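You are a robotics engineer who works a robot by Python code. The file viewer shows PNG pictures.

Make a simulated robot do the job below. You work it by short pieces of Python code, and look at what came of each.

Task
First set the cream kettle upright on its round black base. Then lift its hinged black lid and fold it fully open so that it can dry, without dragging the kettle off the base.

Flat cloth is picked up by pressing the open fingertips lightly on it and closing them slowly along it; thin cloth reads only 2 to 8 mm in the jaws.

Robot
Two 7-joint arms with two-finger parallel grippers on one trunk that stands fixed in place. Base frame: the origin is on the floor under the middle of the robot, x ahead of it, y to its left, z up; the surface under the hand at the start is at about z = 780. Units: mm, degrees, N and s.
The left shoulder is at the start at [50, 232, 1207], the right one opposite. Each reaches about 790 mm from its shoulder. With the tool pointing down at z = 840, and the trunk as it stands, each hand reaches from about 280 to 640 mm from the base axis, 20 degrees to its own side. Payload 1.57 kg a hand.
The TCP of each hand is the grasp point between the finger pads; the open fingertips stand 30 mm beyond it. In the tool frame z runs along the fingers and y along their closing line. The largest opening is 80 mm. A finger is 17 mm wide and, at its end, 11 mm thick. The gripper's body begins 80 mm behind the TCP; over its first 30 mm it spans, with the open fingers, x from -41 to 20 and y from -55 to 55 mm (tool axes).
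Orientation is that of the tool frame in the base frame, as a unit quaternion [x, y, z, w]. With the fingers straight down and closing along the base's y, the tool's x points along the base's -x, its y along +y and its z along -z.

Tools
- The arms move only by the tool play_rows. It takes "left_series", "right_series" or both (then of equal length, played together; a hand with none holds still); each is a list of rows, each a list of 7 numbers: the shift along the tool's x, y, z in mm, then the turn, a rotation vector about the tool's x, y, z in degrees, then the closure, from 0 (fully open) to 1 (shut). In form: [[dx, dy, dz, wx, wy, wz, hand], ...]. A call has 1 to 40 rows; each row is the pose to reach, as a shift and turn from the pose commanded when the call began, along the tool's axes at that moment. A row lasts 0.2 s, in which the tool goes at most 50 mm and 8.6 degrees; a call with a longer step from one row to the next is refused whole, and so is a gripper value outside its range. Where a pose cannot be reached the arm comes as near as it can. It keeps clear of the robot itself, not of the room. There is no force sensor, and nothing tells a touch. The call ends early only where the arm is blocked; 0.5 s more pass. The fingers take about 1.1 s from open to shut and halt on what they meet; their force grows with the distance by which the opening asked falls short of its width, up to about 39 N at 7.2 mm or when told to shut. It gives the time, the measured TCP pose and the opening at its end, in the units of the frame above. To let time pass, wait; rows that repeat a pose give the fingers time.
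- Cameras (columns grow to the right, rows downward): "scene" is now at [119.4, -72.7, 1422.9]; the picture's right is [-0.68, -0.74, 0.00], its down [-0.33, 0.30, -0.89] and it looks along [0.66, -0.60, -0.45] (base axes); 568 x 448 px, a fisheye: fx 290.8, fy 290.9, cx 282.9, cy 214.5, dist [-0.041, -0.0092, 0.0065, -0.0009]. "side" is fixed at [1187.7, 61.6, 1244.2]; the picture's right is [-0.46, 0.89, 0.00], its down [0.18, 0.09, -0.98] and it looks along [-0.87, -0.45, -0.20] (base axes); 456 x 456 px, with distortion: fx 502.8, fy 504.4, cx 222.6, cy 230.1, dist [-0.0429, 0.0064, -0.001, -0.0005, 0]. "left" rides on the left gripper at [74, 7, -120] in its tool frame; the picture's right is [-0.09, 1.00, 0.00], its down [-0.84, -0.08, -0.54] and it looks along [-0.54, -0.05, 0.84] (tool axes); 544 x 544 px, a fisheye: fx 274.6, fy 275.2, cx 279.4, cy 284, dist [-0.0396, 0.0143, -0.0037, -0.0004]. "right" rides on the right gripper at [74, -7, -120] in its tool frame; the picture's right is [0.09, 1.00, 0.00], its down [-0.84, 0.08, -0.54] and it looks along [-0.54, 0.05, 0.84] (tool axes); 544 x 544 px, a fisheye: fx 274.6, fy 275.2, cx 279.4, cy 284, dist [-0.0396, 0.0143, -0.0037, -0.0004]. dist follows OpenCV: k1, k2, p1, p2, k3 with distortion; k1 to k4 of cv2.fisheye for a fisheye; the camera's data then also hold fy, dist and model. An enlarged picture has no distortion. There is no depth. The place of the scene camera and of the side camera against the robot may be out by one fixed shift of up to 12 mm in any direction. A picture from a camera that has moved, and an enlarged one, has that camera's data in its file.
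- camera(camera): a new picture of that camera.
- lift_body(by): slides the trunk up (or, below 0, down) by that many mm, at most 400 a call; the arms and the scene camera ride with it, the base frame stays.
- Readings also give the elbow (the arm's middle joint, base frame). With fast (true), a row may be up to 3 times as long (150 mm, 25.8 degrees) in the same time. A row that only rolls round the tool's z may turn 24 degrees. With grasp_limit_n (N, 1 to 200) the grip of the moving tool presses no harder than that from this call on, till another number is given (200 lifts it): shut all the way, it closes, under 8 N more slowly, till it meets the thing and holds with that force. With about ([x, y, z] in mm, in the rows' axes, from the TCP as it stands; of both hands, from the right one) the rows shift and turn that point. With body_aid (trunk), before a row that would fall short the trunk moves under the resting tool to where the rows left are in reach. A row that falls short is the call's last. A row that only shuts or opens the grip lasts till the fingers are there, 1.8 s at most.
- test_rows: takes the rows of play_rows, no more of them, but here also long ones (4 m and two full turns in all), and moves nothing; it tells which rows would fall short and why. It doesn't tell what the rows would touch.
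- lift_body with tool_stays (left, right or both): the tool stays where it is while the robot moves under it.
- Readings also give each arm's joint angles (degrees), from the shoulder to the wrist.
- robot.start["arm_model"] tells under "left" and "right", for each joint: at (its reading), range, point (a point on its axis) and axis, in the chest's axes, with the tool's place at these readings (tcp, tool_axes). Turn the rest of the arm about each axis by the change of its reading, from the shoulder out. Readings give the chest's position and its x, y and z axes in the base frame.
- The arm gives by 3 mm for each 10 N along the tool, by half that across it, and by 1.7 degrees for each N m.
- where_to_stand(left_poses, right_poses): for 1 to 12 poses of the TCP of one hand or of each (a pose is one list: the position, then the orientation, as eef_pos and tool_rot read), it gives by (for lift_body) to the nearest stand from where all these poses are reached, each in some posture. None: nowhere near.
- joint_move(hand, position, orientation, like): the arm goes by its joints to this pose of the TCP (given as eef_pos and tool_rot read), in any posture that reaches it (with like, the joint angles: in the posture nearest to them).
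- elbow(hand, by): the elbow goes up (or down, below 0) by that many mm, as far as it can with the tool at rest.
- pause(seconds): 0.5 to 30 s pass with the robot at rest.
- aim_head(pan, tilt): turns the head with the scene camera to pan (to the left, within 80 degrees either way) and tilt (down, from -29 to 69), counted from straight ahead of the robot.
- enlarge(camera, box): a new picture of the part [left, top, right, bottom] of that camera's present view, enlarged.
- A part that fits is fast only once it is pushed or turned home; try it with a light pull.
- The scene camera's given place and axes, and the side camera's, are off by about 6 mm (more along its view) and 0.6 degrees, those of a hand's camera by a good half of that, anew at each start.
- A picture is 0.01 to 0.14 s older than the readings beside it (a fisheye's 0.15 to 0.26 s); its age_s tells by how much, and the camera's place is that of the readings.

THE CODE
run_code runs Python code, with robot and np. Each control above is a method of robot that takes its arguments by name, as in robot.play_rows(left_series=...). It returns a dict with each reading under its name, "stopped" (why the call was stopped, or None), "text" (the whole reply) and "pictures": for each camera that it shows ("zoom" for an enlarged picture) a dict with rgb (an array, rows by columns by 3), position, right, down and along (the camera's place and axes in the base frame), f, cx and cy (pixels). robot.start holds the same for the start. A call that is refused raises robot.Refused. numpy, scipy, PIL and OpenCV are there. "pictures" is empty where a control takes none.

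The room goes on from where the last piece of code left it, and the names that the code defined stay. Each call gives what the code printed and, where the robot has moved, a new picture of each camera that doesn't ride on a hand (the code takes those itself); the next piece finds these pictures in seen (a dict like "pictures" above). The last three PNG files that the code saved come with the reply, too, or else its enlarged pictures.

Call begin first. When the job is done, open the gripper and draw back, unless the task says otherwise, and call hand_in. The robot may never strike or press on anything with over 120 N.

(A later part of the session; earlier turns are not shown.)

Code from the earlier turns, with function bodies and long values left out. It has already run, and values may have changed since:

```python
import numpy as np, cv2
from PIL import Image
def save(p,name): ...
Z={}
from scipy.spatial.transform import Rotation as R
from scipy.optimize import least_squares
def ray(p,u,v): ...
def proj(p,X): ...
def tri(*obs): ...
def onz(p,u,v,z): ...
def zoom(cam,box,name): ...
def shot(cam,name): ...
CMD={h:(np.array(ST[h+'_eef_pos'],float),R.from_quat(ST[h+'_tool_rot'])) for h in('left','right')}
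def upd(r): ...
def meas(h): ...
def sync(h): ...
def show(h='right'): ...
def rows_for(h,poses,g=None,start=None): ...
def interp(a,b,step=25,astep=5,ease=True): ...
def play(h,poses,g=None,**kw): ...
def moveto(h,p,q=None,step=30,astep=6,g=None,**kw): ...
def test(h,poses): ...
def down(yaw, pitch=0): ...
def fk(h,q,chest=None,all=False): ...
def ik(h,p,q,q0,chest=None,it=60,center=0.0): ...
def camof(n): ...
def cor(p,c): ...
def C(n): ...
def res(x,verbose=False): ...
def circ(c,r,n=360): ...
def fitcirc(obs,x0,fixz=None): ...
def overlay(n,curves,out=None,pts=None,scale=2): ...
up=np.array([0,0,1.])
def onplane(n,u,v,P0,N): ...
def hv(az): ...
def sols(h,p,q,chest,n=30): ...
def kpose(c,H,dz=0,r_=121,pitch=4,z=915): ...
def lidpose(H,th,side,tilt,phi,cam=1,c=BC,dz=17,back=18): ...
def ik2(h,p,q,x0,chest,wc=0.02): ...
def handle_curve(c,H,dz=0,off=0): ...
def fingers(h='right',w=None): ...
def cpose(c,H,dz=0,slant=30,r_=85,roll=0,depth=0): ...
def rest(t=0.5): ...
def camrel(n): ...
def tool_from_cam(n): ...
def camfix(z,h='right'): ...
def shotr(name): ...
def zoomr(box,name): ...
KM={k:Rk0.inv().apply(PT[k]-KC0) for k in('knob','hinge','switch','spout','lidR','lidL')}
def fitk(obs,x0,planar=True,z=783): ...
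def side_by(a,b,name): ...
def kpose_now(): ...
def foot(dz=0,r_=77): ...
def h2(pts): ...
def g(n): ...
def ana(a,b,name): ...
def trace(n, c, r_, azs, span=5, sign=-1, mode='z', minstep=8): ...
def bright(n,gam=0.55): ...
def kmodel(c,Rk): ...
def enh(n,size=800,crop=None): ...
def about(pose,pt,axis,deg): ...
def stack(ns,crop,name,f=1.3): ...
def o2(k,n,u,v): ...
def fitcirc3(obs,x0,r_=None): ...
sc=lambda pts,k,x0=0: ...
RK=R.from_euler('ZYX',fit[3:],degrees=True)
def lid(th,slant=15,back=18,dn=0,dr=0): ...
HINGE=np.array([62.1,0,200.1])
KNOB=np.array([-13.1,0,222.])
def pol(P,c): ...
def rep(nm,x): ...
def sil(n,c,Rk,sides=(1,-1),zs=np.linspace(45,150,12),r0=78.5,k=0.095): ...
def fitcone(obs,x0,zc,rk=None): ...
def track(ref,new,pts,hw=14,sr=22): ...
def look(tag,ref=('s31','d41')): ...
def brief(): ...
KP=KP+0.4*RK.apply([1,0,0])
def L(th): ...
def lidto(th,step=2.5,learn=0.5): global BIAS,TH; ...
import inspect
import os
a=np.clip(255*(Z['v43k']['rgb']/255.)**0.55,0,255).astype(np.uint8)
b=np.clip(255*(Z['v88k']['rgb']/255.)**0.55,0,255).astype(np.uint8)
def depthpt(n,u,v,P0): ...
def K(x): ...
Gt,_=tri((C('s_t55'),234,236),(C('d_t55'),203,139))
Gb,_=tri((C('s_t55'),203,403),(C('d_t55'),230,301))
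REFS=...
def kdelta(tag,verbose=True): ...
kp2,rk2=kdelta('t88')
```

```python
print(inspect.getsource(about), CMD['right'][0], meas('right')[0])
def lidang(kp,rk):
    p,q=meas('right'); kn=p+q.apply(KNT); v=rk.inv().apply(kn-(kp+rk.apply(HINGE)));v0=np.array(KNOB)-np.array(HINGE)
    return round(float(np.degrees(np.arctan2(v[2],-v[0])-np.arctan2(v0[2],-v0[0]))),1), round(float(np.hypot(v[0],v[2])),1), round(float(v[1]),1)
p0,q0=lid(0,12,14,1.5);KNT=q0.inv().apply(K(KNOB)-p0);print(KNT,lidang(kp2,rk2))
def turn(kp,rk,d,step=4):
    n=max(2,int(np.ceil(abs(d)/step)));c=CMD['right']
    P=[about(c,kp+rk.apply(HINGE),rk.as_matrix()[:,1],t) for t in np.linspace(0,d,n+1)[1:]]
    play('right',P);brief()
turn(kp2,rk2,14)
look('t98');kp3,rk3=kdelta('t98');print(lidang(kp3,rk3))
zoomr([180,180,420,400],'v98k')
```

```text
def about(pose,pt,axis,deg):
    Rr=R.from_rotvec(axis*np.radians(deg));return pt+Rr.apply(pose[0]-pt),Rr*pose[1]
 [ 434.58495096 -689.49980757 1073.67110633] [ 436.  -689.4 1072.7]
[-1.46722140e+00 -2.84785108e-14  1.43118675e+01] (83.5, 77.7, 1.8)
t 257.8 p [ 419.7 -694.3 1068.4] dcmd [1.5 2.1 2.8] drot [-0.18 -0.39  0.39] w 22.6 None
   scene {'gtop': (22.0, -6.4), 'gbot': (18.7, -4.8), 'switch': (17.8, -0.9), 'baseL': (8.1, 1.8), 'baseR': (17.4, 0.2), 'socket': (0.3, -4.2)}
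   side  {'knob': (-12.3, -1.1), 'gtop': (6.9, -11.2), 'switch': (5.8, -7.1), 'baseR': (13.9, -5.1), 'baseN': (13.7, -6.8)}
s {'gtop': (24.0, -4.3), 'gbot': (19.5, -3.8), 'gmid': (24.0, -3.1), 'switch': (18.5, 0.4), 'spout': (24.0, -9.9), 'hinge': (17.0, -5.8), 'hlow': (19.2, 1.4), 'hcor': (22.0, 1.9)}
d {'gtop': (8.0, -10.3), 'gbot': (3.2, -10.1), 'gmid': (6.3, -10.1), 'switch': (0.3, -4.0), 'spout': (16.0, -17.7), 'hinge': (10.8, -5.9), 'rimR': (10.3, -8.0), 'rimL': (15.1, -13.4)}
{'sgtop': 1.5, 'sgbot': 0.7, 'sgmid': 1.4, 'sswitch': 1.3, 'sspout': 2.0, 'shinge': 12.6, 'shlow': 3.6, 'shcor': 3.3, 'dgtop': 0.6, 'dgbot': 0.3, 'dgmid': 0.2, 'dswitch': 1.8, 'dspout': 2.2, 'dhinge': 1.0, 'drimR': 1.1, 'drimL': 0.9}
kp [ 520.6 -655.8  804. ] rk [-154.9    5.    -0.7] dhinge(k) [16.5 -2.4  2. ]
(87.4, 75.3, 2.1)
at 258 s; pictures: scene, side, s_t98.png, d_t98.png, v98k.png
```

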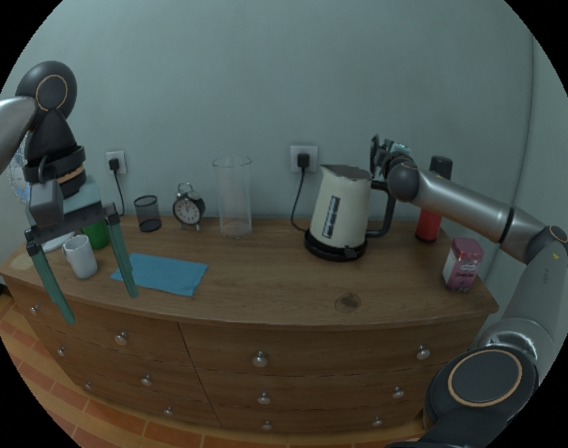

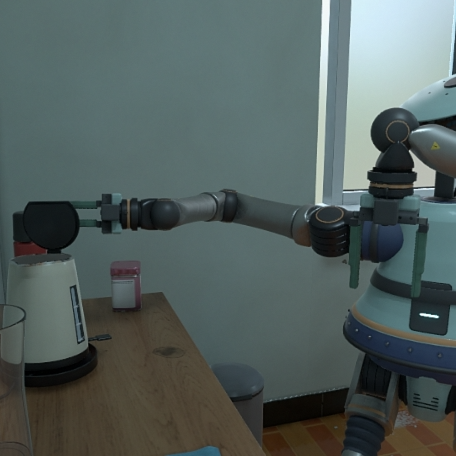

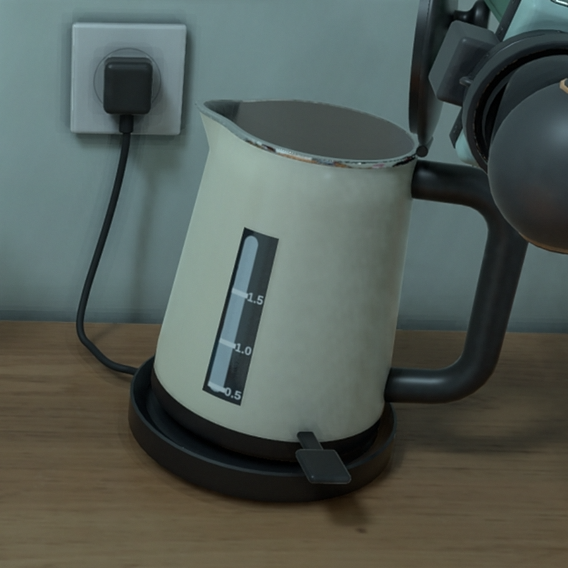

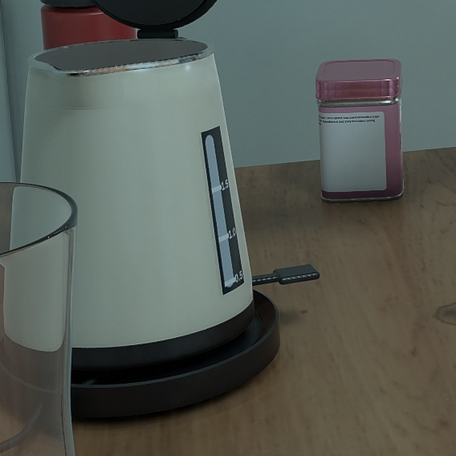

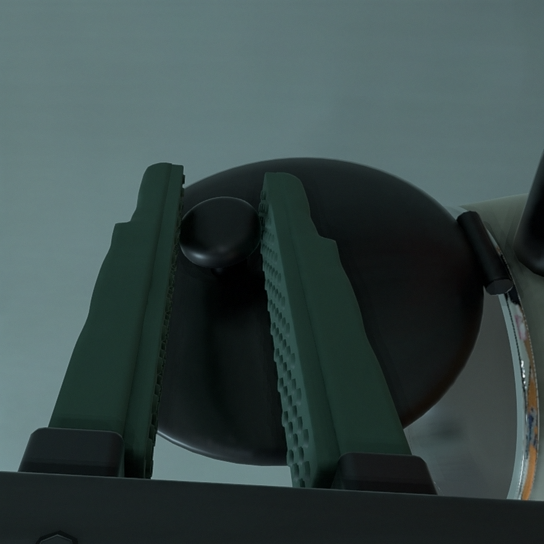

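```python
zoom('scene',[300,120,420,240],'s98w')
zoom('side',[0,180,110,290],'d98w')
Image.fromarray(cv2.resize(np.concatenate([bright('s88w')[60:360,40:440],bright('s98w')[60:360,40:440]],0),None,fx=2.2,fy=2.2,interpolation=cv2.INTER_CUBIC)).save('cmp.png')
Image.fromarray(cv2.resize(bright('d98w'),None,fx=2,fy=2,interpolation=cv2.INTER_CUBIC)).save('cmp2.png')
Image.fromarray(np.concatenate([bright('v88k'),bright('v98k')],1)).save('cmp3.png')
```

```text
at 258 s; pictures: cmp.png, cmp2.png, cmp3.png
```

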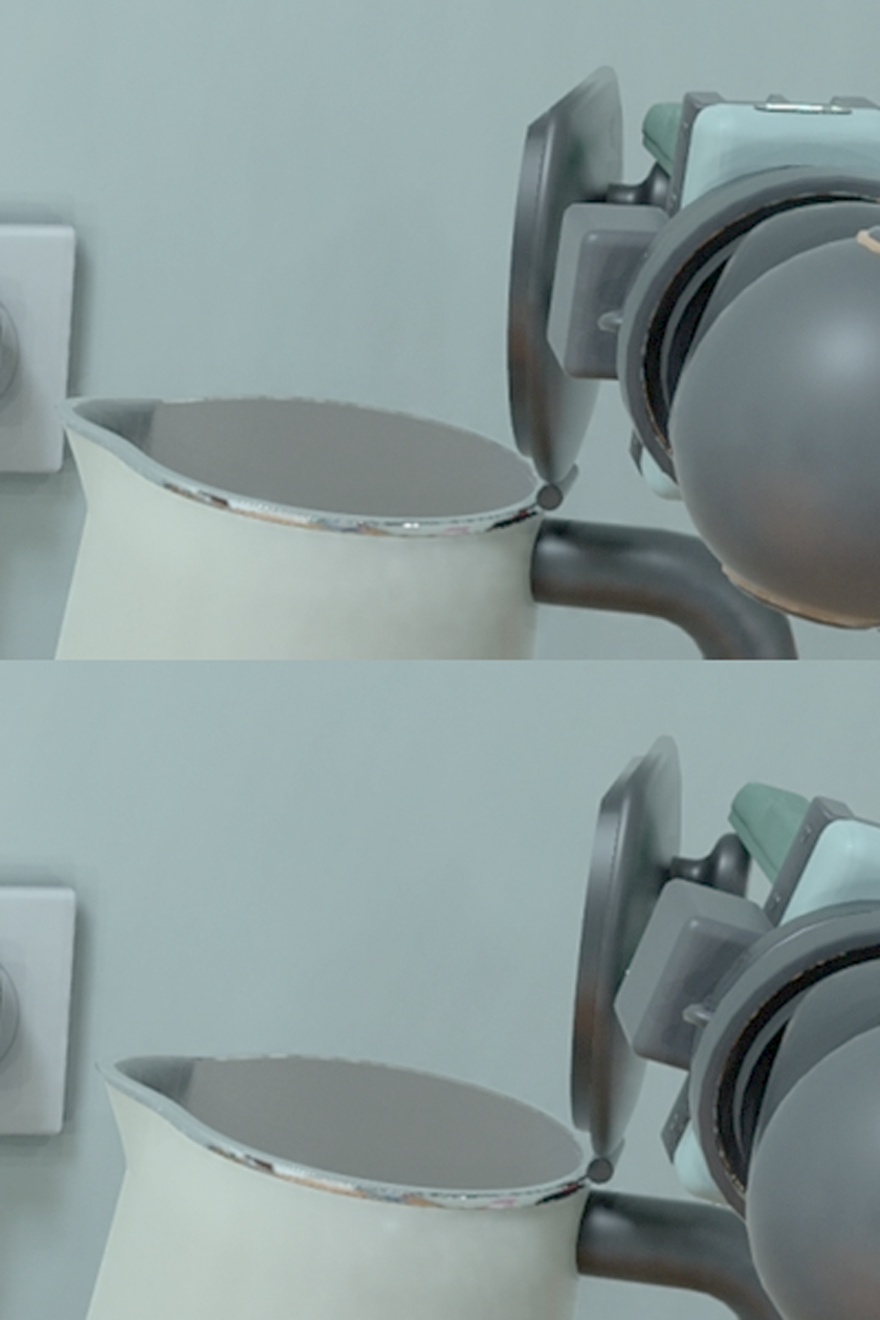

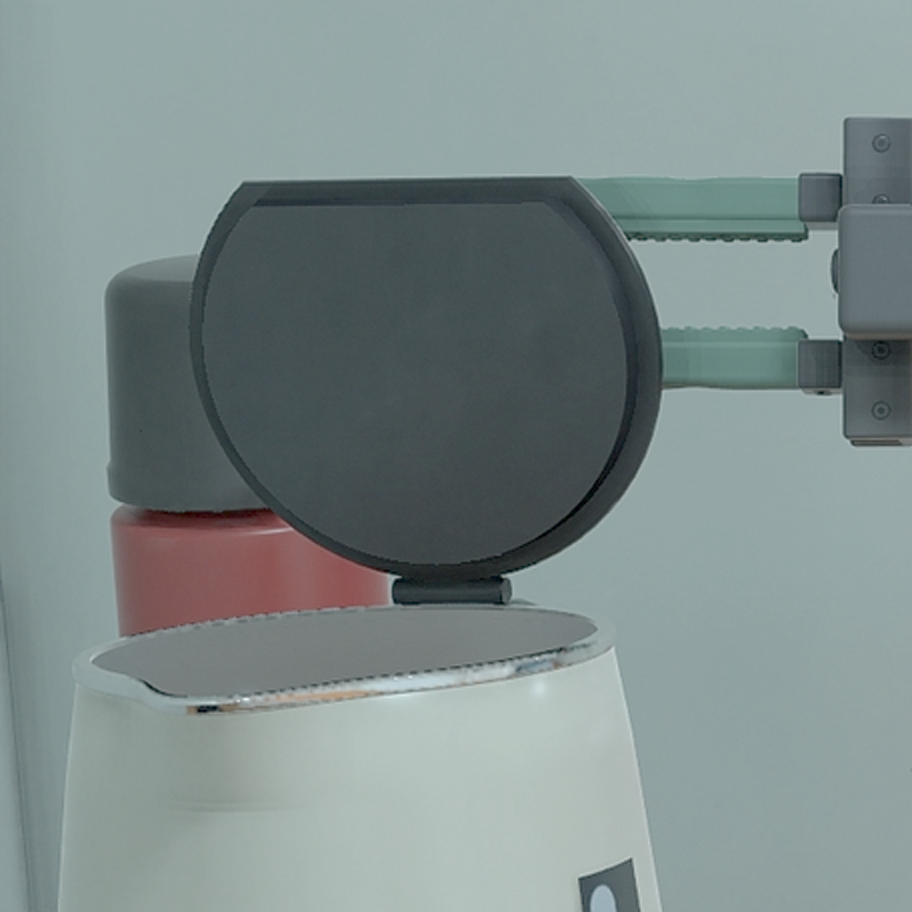

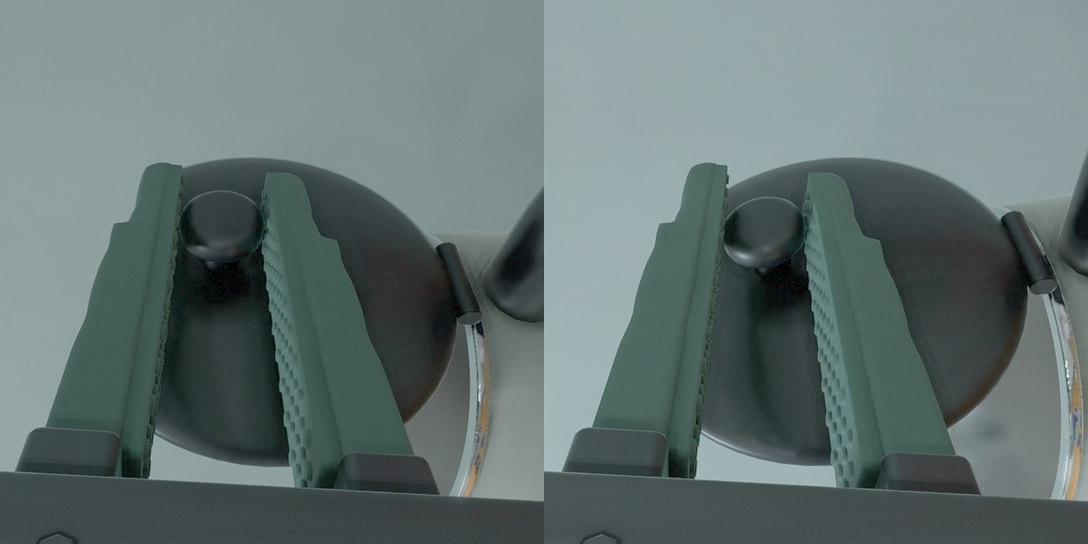

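```python
def lidpt(x,th): return np.array(HINGE)+R.from_rotvec([0,np.radians(th),0]).apply(np.array(x)-np.array(HINGE))
def s22(u,v): return (40+(u+.5)/2.2-.5,60+(v+.5)/2.2-.5)
# triangulate in t98
pts={'lidR':(s22(607,140),(570/2,177/2)),'lidL':(s22(667,76),(245/2,182/2)),'hingeR':(s22(600,510),(508/2,590/2)),'spout':(s22(97,401),(195/2,706/2))}
T={k:tri((C('s98w'),*a),(C('d98w'),*b)) for k,(a,b) in pts.items()};print(T)
mid=(T['lidR'][0]+T['lidL'][0])/2;s=T['lidL'][0]-T['lidR'][0];print(np.linalg.norm(s));s/=np.linalg.norm(s);hg=T['hingeR'][0]+14*s
a=mid-hg;b=T['spout'][0]-hg
for v in (a,b): v-=(v@s)*s
print(np.linalg.norm(a),np.linalg.norm(b),np.degrees(np.arccos(a@b/np.linalg.norm(a)/np.linalg.norm(b))), 'elev',np.degrees(np.arcsin(b[2]/np.linalg.norm(b))),'lid from vertical',np.degrees(np.arccos(a[2]/np.linalg.norm(a))),a)
a0=(KM['lidR']+KM['lidL'])/2-KM['hinge'];b0=KM['spout']-KM['hinge'];print('closed',np.degrees(np.arccos(a0@b0/np.linalg.norm(a0)/np.linalg.norm(b0))))
cur=[kp2+rk2.apply(np.array([lidpt(KM[k],th) for k in ('lidR','lidL','knob')])) for th in (75,80,85,90)]+[kp2+rk2.apply(np.array([KM['spout'],KM['hinge']+[0,-14,0]]))]
overlay('s88w',cur)
```

```text
{'lidR': (array([ 440.9, -652.9, 1102.4]), [3.8, 3.8]), 'lidL': (array([ 470. , -730.7, 1102. ]), [1.5, 1.5]), 'hingeR': (array([ 442.4, -680.2,  999.8]), [0.9, 0.9]), 'spout': (array([ 578.5, -636.5, 1007.9]), [1.4, 1.4])}
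83.06509495570334
102.7974575310013 143.01565969592306 82.18778717083512 elev 3.2597742534826066 lid from vertical 4.560736558302965 [  7.81491345   2.39621077 102.47195995]
closed 3.758357781206372
at 258 s; pictures: s88w_o.png
```

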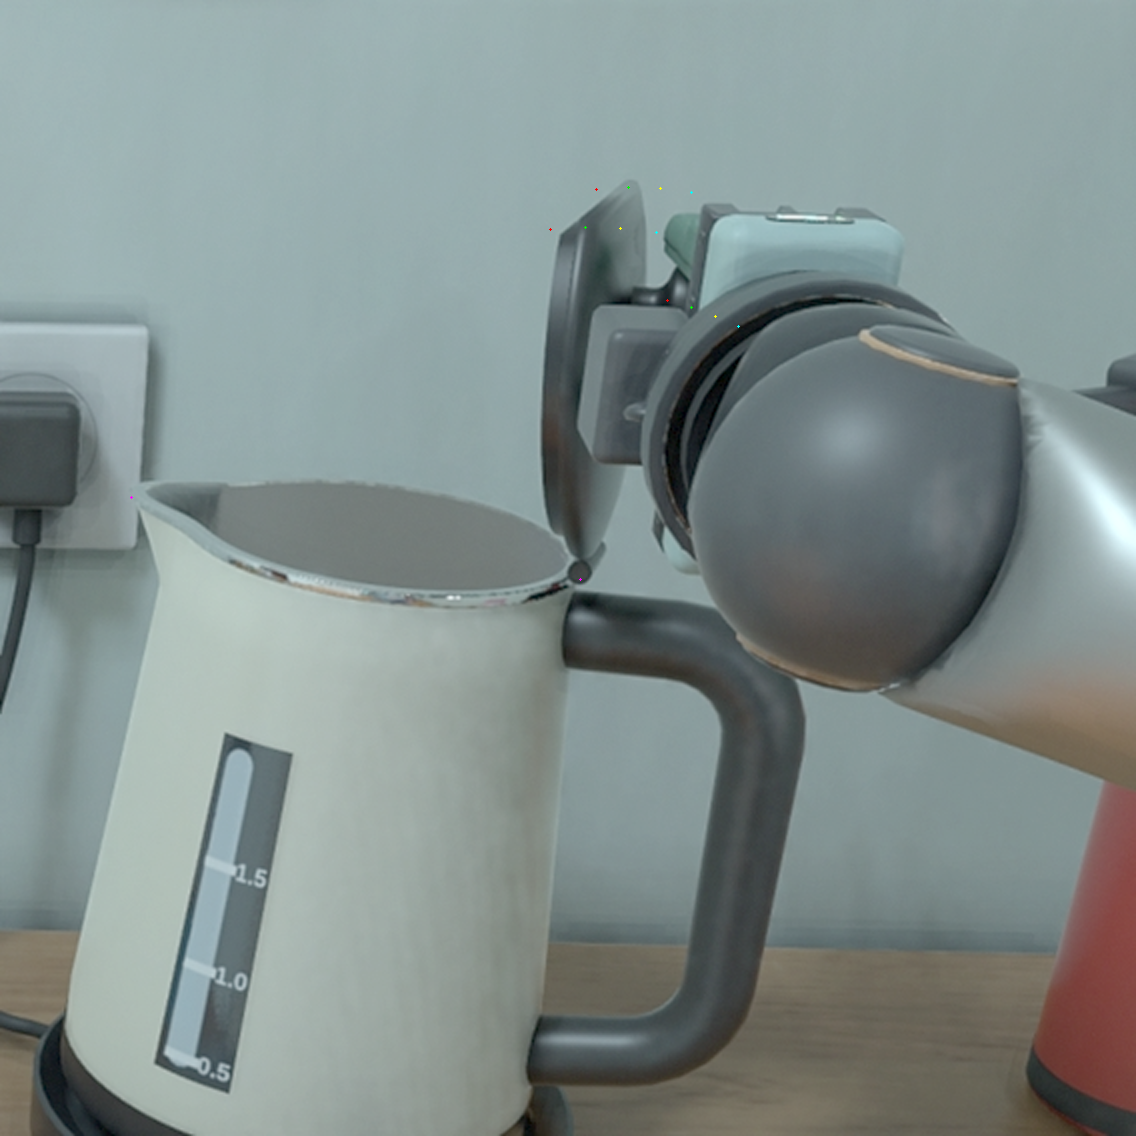

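```python
def kdelta(tag,verbose=True,sr=45):
    obs=[]
    for c,(ref,pts) in REFS.items():
        tr=track(ref,c+'_'+tag,{k:v[0] for k,v in pts.items()},hw=12,sr=sr)
        for k,((u,v),P0) in pts.items():
            obs.append((c+k,C(c+'_'+tag),depthpt(ref,u,v,P0),u+tr[k][0],v+tr[k][1]))
        if verbose: print(c,tr)
    def f(x):
        q=R.from_rotvec(x[3:],degrees=True);return np.concatenate([proj(p,np.array([KP+x[:3]+q.apply(P-KP)]))[0]-[u,v] for k,p,P,u,v in obs])
    s=least_squares(f,np.zeros(6),loss='soft_l1');s=least_squares(f,s.x,loss='cauchy');x=s.x
    q=R.from_rotvec(x[3:],degrees=True);kp=KP+x[:3];rk=q*RK
    if verbose: print({o[0]:round(float(e),1) for o,e in zip(obs,np.linalg.norm(f(x).reshape(-1,2),axis=1))})
    print('kp',kp.round(1),'rk',rk.as_euler('ZYX',degrees=True).round(1),'dhinge(k)',RK.inv().apply(kp+rk.apply(HINGE)-K(HINGE)).round(1))
    return kp,rk
kp3,rk3=kdelta('t98');print(lidang(kp3,rk3))
zoom('scene',[288,195,368,275],'sb98');zoom('side',[0,310,110,420],'db98')
Image.fromarray(np.concatenate([bright('sb88'),bright('sb98')],1)).save('cmp.png')
Image.fromarray(np.concatenate([bright('db88'),bright('db98')],1)).save('cmp2.png')
shotr('r98')
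```

```text
s {'gtop': (27.1, -3.3), 'gbot': (19.5, -3.8), 'gmid': (24.2, -3.1), 'switch': (18.5, 0.4), 'spout': (26.2, -9.0), 'hinge': (32.2, 1.6), 'hlow': (19.2, 1.4), 'hcor': (22.0, 1.9)}
d {'gtop': (8.0, -10.3), 'gbot': (3.2, -10.1), 'gmid': (6.3, -10.1), 'switch': (0.3, -4.0), 'spout': (16.0, -17.7), 'hinge': (10.8, -5.9), 'rimR': (10.3, -8.0), 'rimL': (15.1, -13.4)}
{'sgtop': 0.8, 'sgbot': 0.5, 'sgmid': 0.3, 'sswitch': 0.6, 'sspout': 2.4, 'shinge': 0.6, 'shlow': 2.2, 'shcor': 3.1, 'dgtop': 0.4, 'dgbot': 0.5, 'dgmid': 0.2, 'dswitch': 0.9, 'dspout': 0.8, 'dhinge': 0.7, 'drimR': 1.1, 'drimL': 0.5}
kp [ 521.1 -655.8  803.7] rk [-154.7    5.7   -0.9] dhinge(k) [18.5 -1.6  0.7]
(85.0, 76.0, 1.1)
at 258 s; pictures: cmp.png, cmp2.png, r98.png
```

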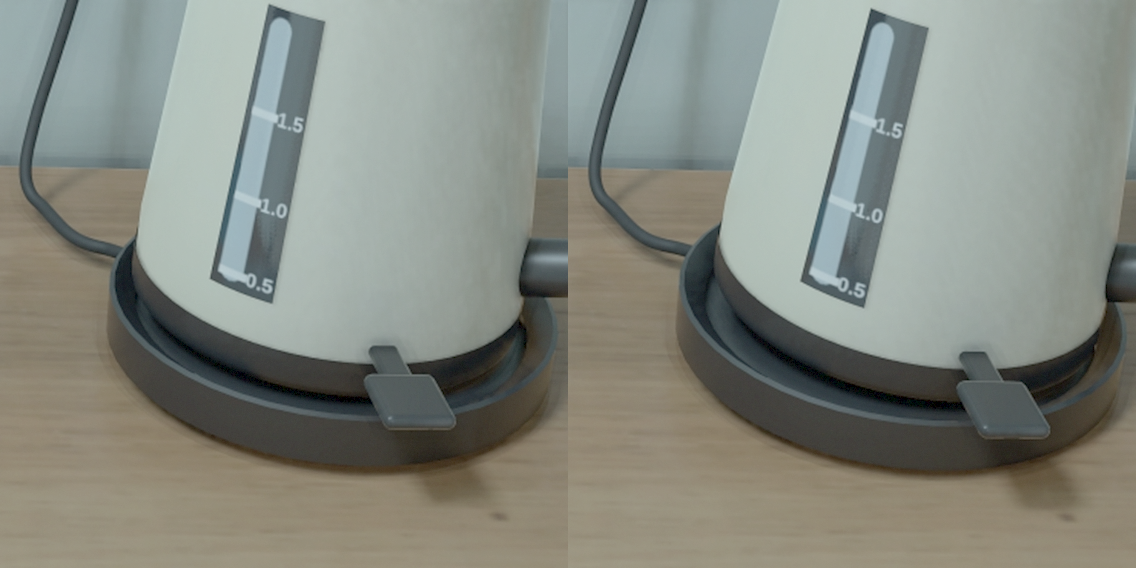

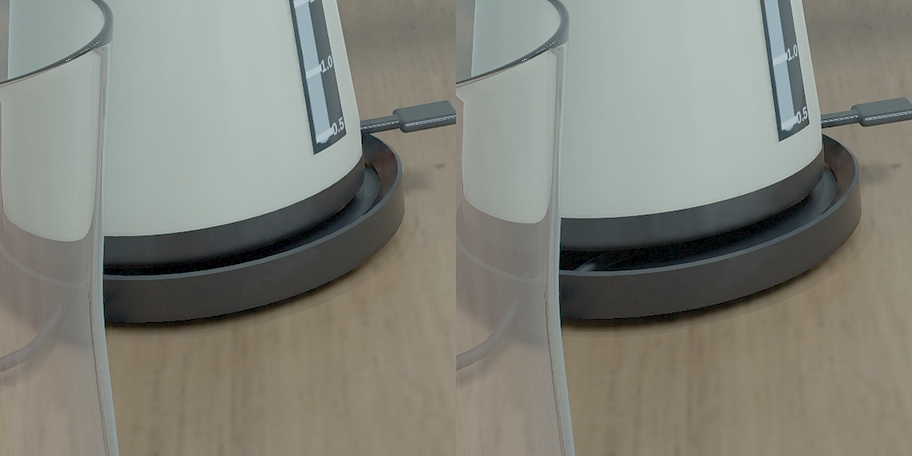

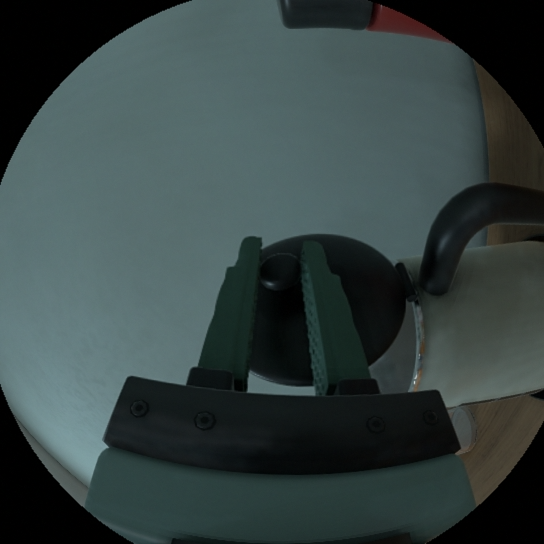

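```python
heel=kp3+rk3.apply([72,0,0]);rkT=R.from_euler('ZYX',[-154.7,3.6,-1.6],degrees=True);dq=rkT*rk3.inv()
c=CMD['right'];P=[]
for t in (0.35,0.7,0.9,1):
    q=R.from_rotvec(dq.as_rotvec()*t);P.append((heel+q.apply(c[0]-heel),q*c[1]))
print(RK.inv().apply(P[-1][0]-c[0]))
play('right',P);brief()
look('u1');kp4,rk4=kdelta('u1',False);print(lidang(kp4,rk4))
zoom('scene',[300,120,420,240],'su1w')
```

```text
[-9.99837023  3.46304595  0.88814273]
t 258.9 p [ 428.8 -694.  1071.4] dcmd [0.2 1.3 4.5] drot [ 0.15 -0.51  0.23] w 22.5 None
   scene {'gtop': (20.5, -5.0), 'gbot': (17.3, -3.8), 'switch': (17.9, -2.1), 'baseL': (8.1, 1.9), 'baseR': (17.2, -0.0), 'socket': (0.3, -4.3)}
   side  {'knob': (-20.1, 0.8), 'gtop': (3.2, -7.1), 'switch': (5.8, -8.0), 'baseR': (13.8, -5.3), 'baseN': (18.5, -6.9)}
kp [ 520.2 -655.5  801.1] rk [-155.     4.1   -1.9] dhinge(k) [13.8  1.   0.1]
(83.4, 78.1, 0.8)
at 259 s; pictures: scene, side, s_u1.png, d_u1.png, su1w.png
```

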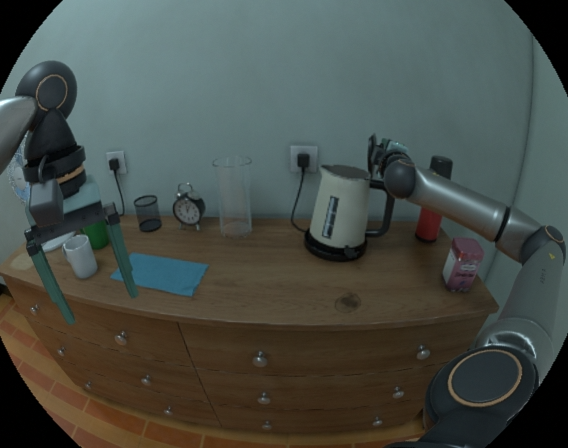

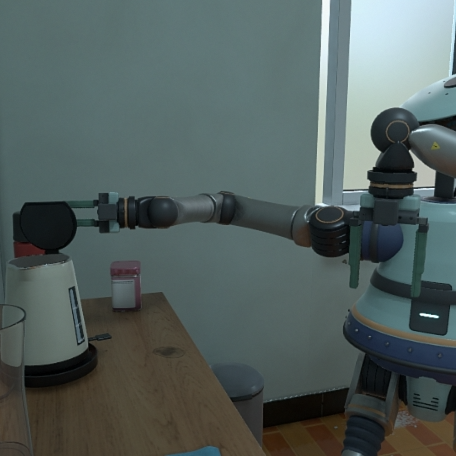

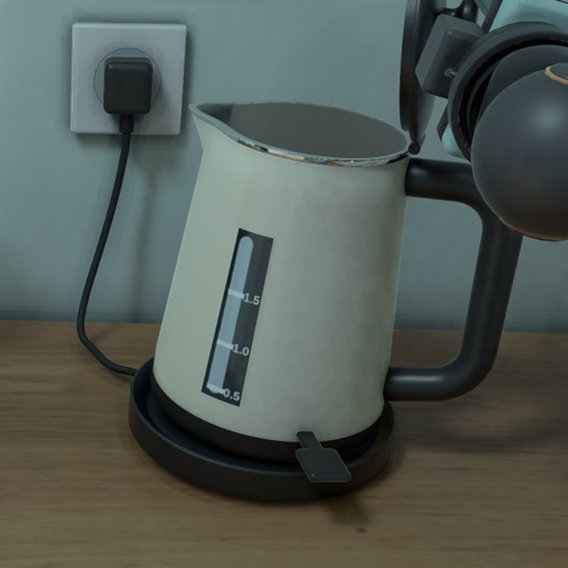

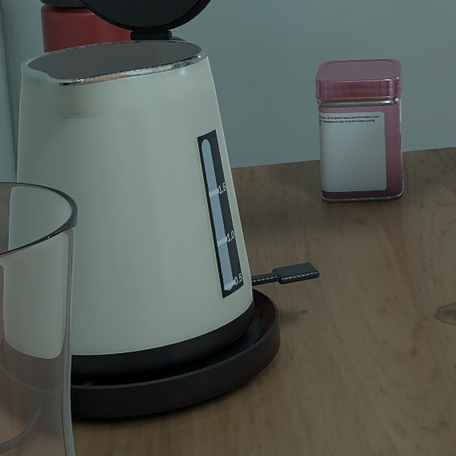

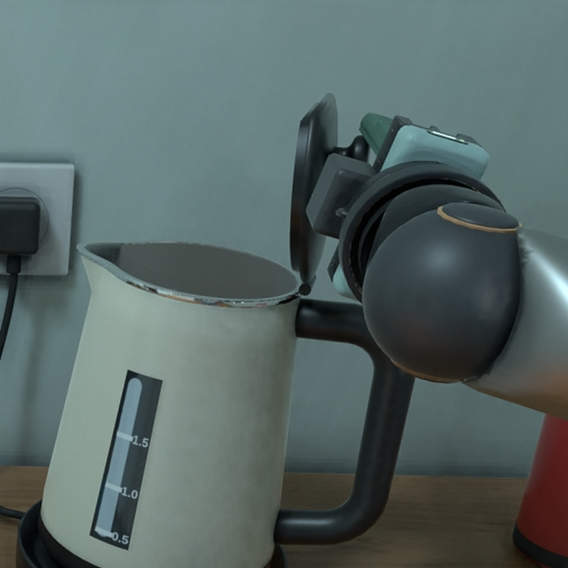

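```python
c=CMD['right'];tx=c[1].as_matrix()[:,0];print('tool x',tx.round(2),'h',rk4.as_matrix()[:,0].round(2))
p1=(c[0]+np.array([0,-1,4.0]),c[1]);p2=(p1[0]+1.0*tx,c[1]);p3=(p1[0]+2.5*tx,c[1])
play('right',[p1,p1]);brief()
play('right',[p2,p2,p3,p3],g=0.58);brief()
look('u2');kp5,rk5=kdelta('u2',False)
zoom('scene',[300,120,420,240],'su2w');zoomr([180,180,420,400],'vu2k')
```

```text
tool x [-0.78 -0.59 -0.23] h [-0.9  -0.42 -0.07]
t 259.4 p [ 429.6 -695.1 1069.8] dcmd [ 1.   1.2 -1.1] drot [0.18 0.1  0.33] w 22.5 None
t 260.4 p [ 427.5 -698.8 1069.1] dcmd [ 0.8 -1.  -1.2] drot [0.22 0.03 0.25] w 33.6 None
   scene {'gtop': (22.0, -0.6), 'gbot': (22.0, 1.4), 'switch': (-7.0, 19.4), 'baseL': (8.2, 2.7), 'baseR': (17.4, 0.4), 'socket': (0.2, -4.5)}
   side  {'knob': (-19.0, 0.9), 'gtop': (9.6, -6.1), 'switch': (7.0, -8.0), 'baseR': (14.3, -4.6), 'baseN': (22.0, -7.0)}
kp [ 517.8 -655.2  800.3] rk [-153.3    3.6   -1.1] dhinge(k) [14.  -0.7  0. ]
at 260 s; pictures: scene, side, d_u2.png, su2w.png, vu2k.png
```

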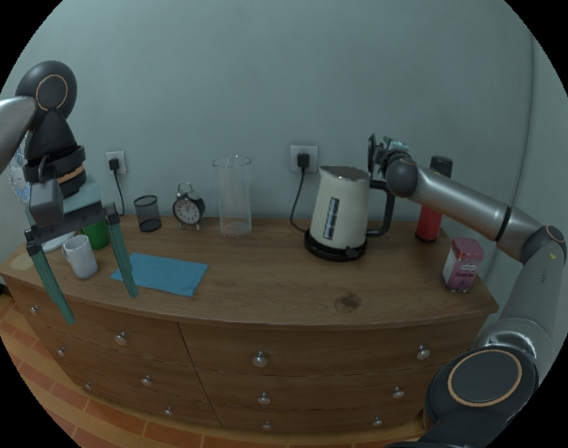

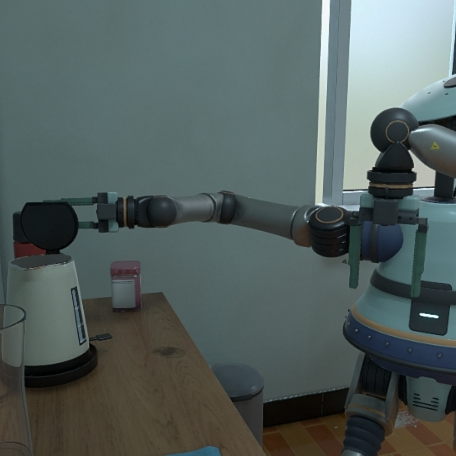

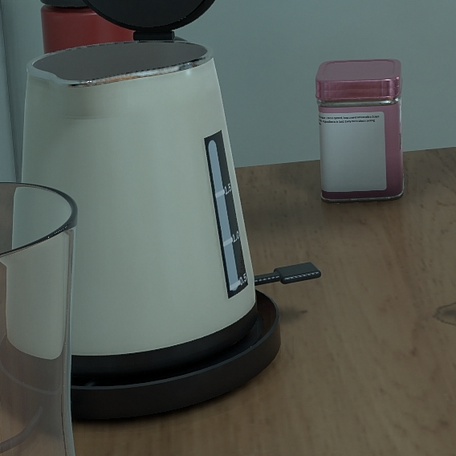

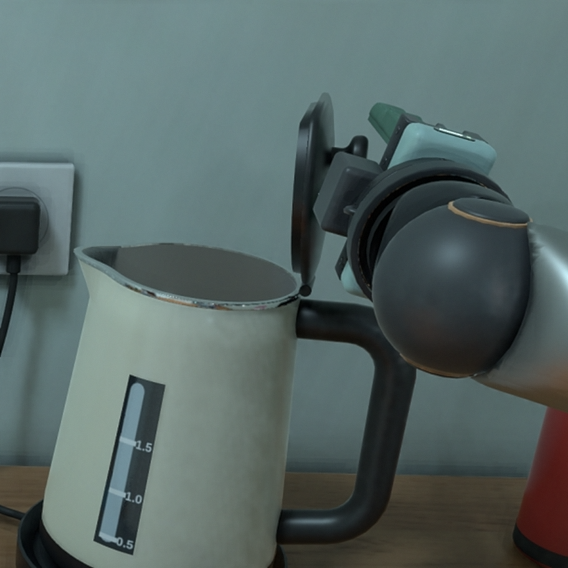

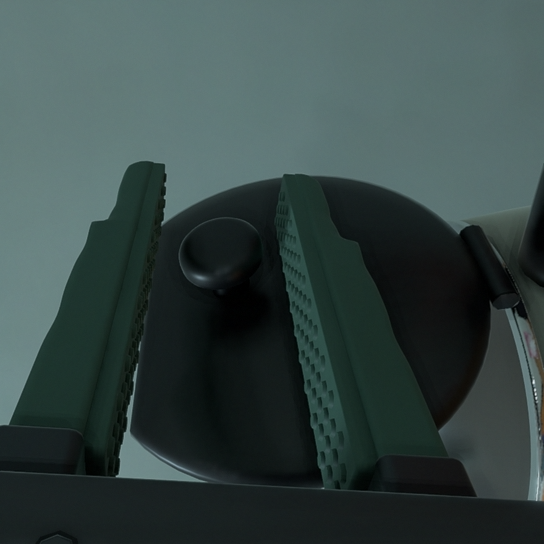

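```python
c=CMD['right'];tx,ty,tz=c[1].as_matrix().T
a=c[0]+14*tx-3*tz;b=a+4*tx-45*tz;d=b-60*tz+8*up
P=[(c[0]+6*tx,c[1]),(a,c[1]),((a+b)/2,c[1]),(b,c[1]),((b+d)/2,c[1]),(d,c[1])]
print(test('right',P))
play('right',P);brief()
look('u3');kp6,rk6=kdelta('u3',False)
zoom('scene',[300,120,420,240],'su3w');zoom('scene',[288,195,368,275],'sbu3');zoom('side',[0,310,110,420],'dbu3');shotr('ru3')
```

```text
every row is in reach
t 262.1 p [ 348.  -623.  1074.7] dcmd [ 0.3 -0.9  1.2] drot [0.22 0.03 0.25] w 33.6 None
   scene {'gtop': (22.0, 2.6), 'gbot': (21.4, 4.0), 'switch': (-7.7, 22.0), 'baseL': (8.3, 5.5), 'baseR': (15.2, 6.0), 'socket': (0.2, -1.8)}
   side  {'knob': (-18.2, 0.8), 'gtop': (9.3, -6.0), 'switch': (7.4, -8.0), 'baseR': (16.0, -5.9), 'baseN': (18.9, -7.1)}
kp [ 518.  -654.8  800.1] rk [-153.3    3.7   -1.3] dhinge(k) [14.  -0.6 -0.3]
at 262 s; pictures: scene, side, sbu3.png, dbu3.png, ru3.png
```

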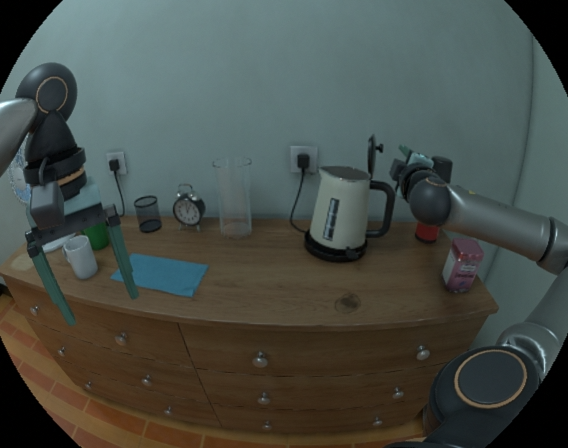

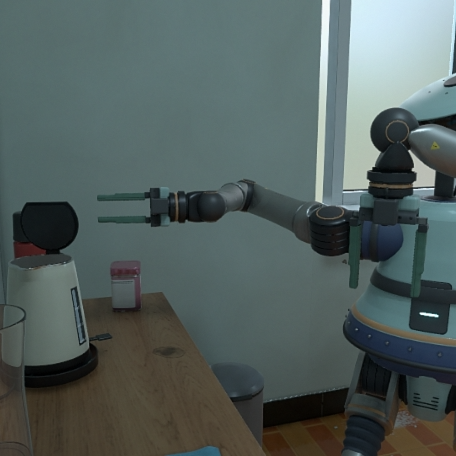

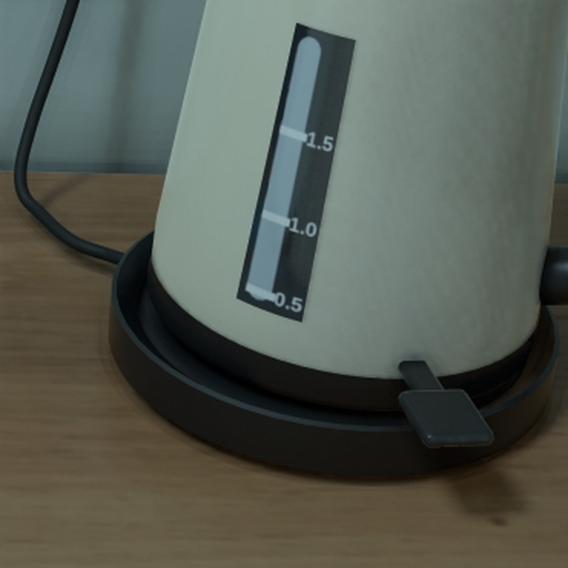

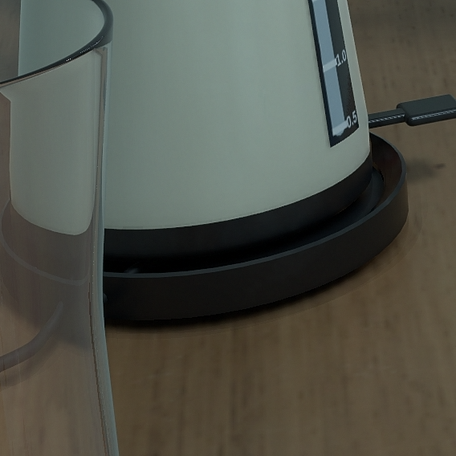

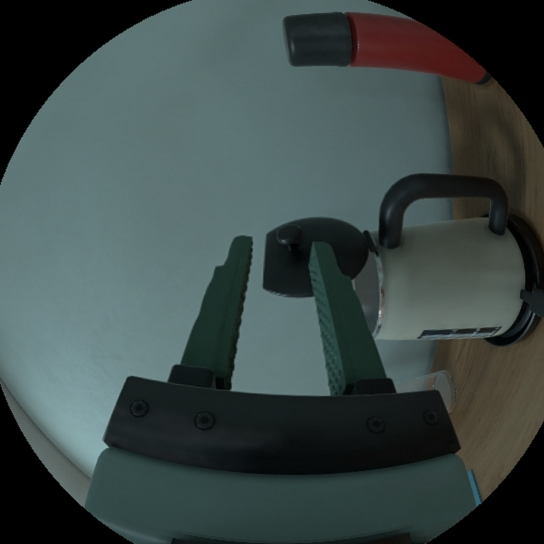

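```python
r=robot.pause(seconds=10);upd(r)
look('u4');kp7,rk7=kdelta('u4',False)
zoom('scene',[300,120,420,240],'su4w');zoom('scene',[288,195,368,275],'sbu4');zoom('side',[0,310,110,420],'dbu4')
def ang(n):
    tr=track('s88w',n,{'lidtop':(300,105),'knobstem':(318,148),'hinge':(290,286),'spout':(78,247),'hlow':(275,525),'gtop':(128,377)},hw=14,sr=45);return tr
for n in ('s98w','su1w','su2w','su3w','su4w'): print(n,ang(n))
Image.fromarray(cv2.resize(np.concatenate([bright(n)[60:360,40:440] for n in ('su1w','su4w')],0),None,fx=2.2,fy=2.2,interpolation=cv2.INTER_CUBIC)).save('cmp.png')
Image.fromarray(cv2.resize(bright('sbu4'),None,fx=2,fy=2,interpolation=cv2.INTER_CUBIC)).save('cmp2.png')
Image.fromarray(cv2.resize(bright('dbu4'),None,fx=2,fy=2,interpolation=cv2.INTER_CUBIC)).save('cmp3.png')
```

```text
scene {'gtop': (21.5, 2.1), 'gbot': (21.1, 3.9), 'switch': (22.0, 8.3), 'baseL': (9.0, 6.9), 'baseR': (17.5, 6.0), 'socket': (0.1, -2.1)}
   side  {'knob': (-17.5, 0.9), 'gtop': (9.3, -5.9), 'switch': (7.8, -8.0), 'baseR': (17.0, -5.1), 'baseN': (22.0, -7.8)}
kp [ 517.9 -655.1  800.3] rk [-153.5    3.5   -1.2] dhinge(k) [13.6 -0.9  0.1]
s98w {'lidtop': (31.2, 5.1), 'knobstem': (29.2, 7.1), 'hinge': (22.7, 5.7), 'spout': (18.7, -1.0), 'hlow': (11.7, 3.8), 'gtop': (20.5, 3.1)}
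su1w {'lidtop': (18.8, 2.7), 'knobstem': (17.9, 3.4), 'hinge': (15.1, 3.3), 'spout': (13.0, 2.1), 'hlow': (10.5, 1.9), 'gtop': (15.2, 3.2)}
su2w {'lidtop': (16.2, 4.1), 'knobstem': (15.4, 4.2), 'hinge': (15.4, 4.3), 'spout': (11.0, 6.1), 'hlow': (13.3, 1.8), 'gtop': (17.8, 8.2)}
su3w {'lidtop': (16.0, 7.2), 'knobstem': (13.9, 9.0), 'hinge': (14.5, 7.5), 'spout': (12.1, 9.9), 'hlow': (12.8, 4.6), 'gtop': (17.2, 11.2)}
su4w {'lidtop': (14.8, 6.8), 'knobstem': (13.5, 8.2), 'hinge': (14.2, 7.0), 'spout': (12.3, 9.8), 'hlow': (12.7, 4.3), 'gtop': (16.9, 10.9)}
at 272 s; pictures: scene, side, cmp.png, cmp2.png, cmp3.png
```

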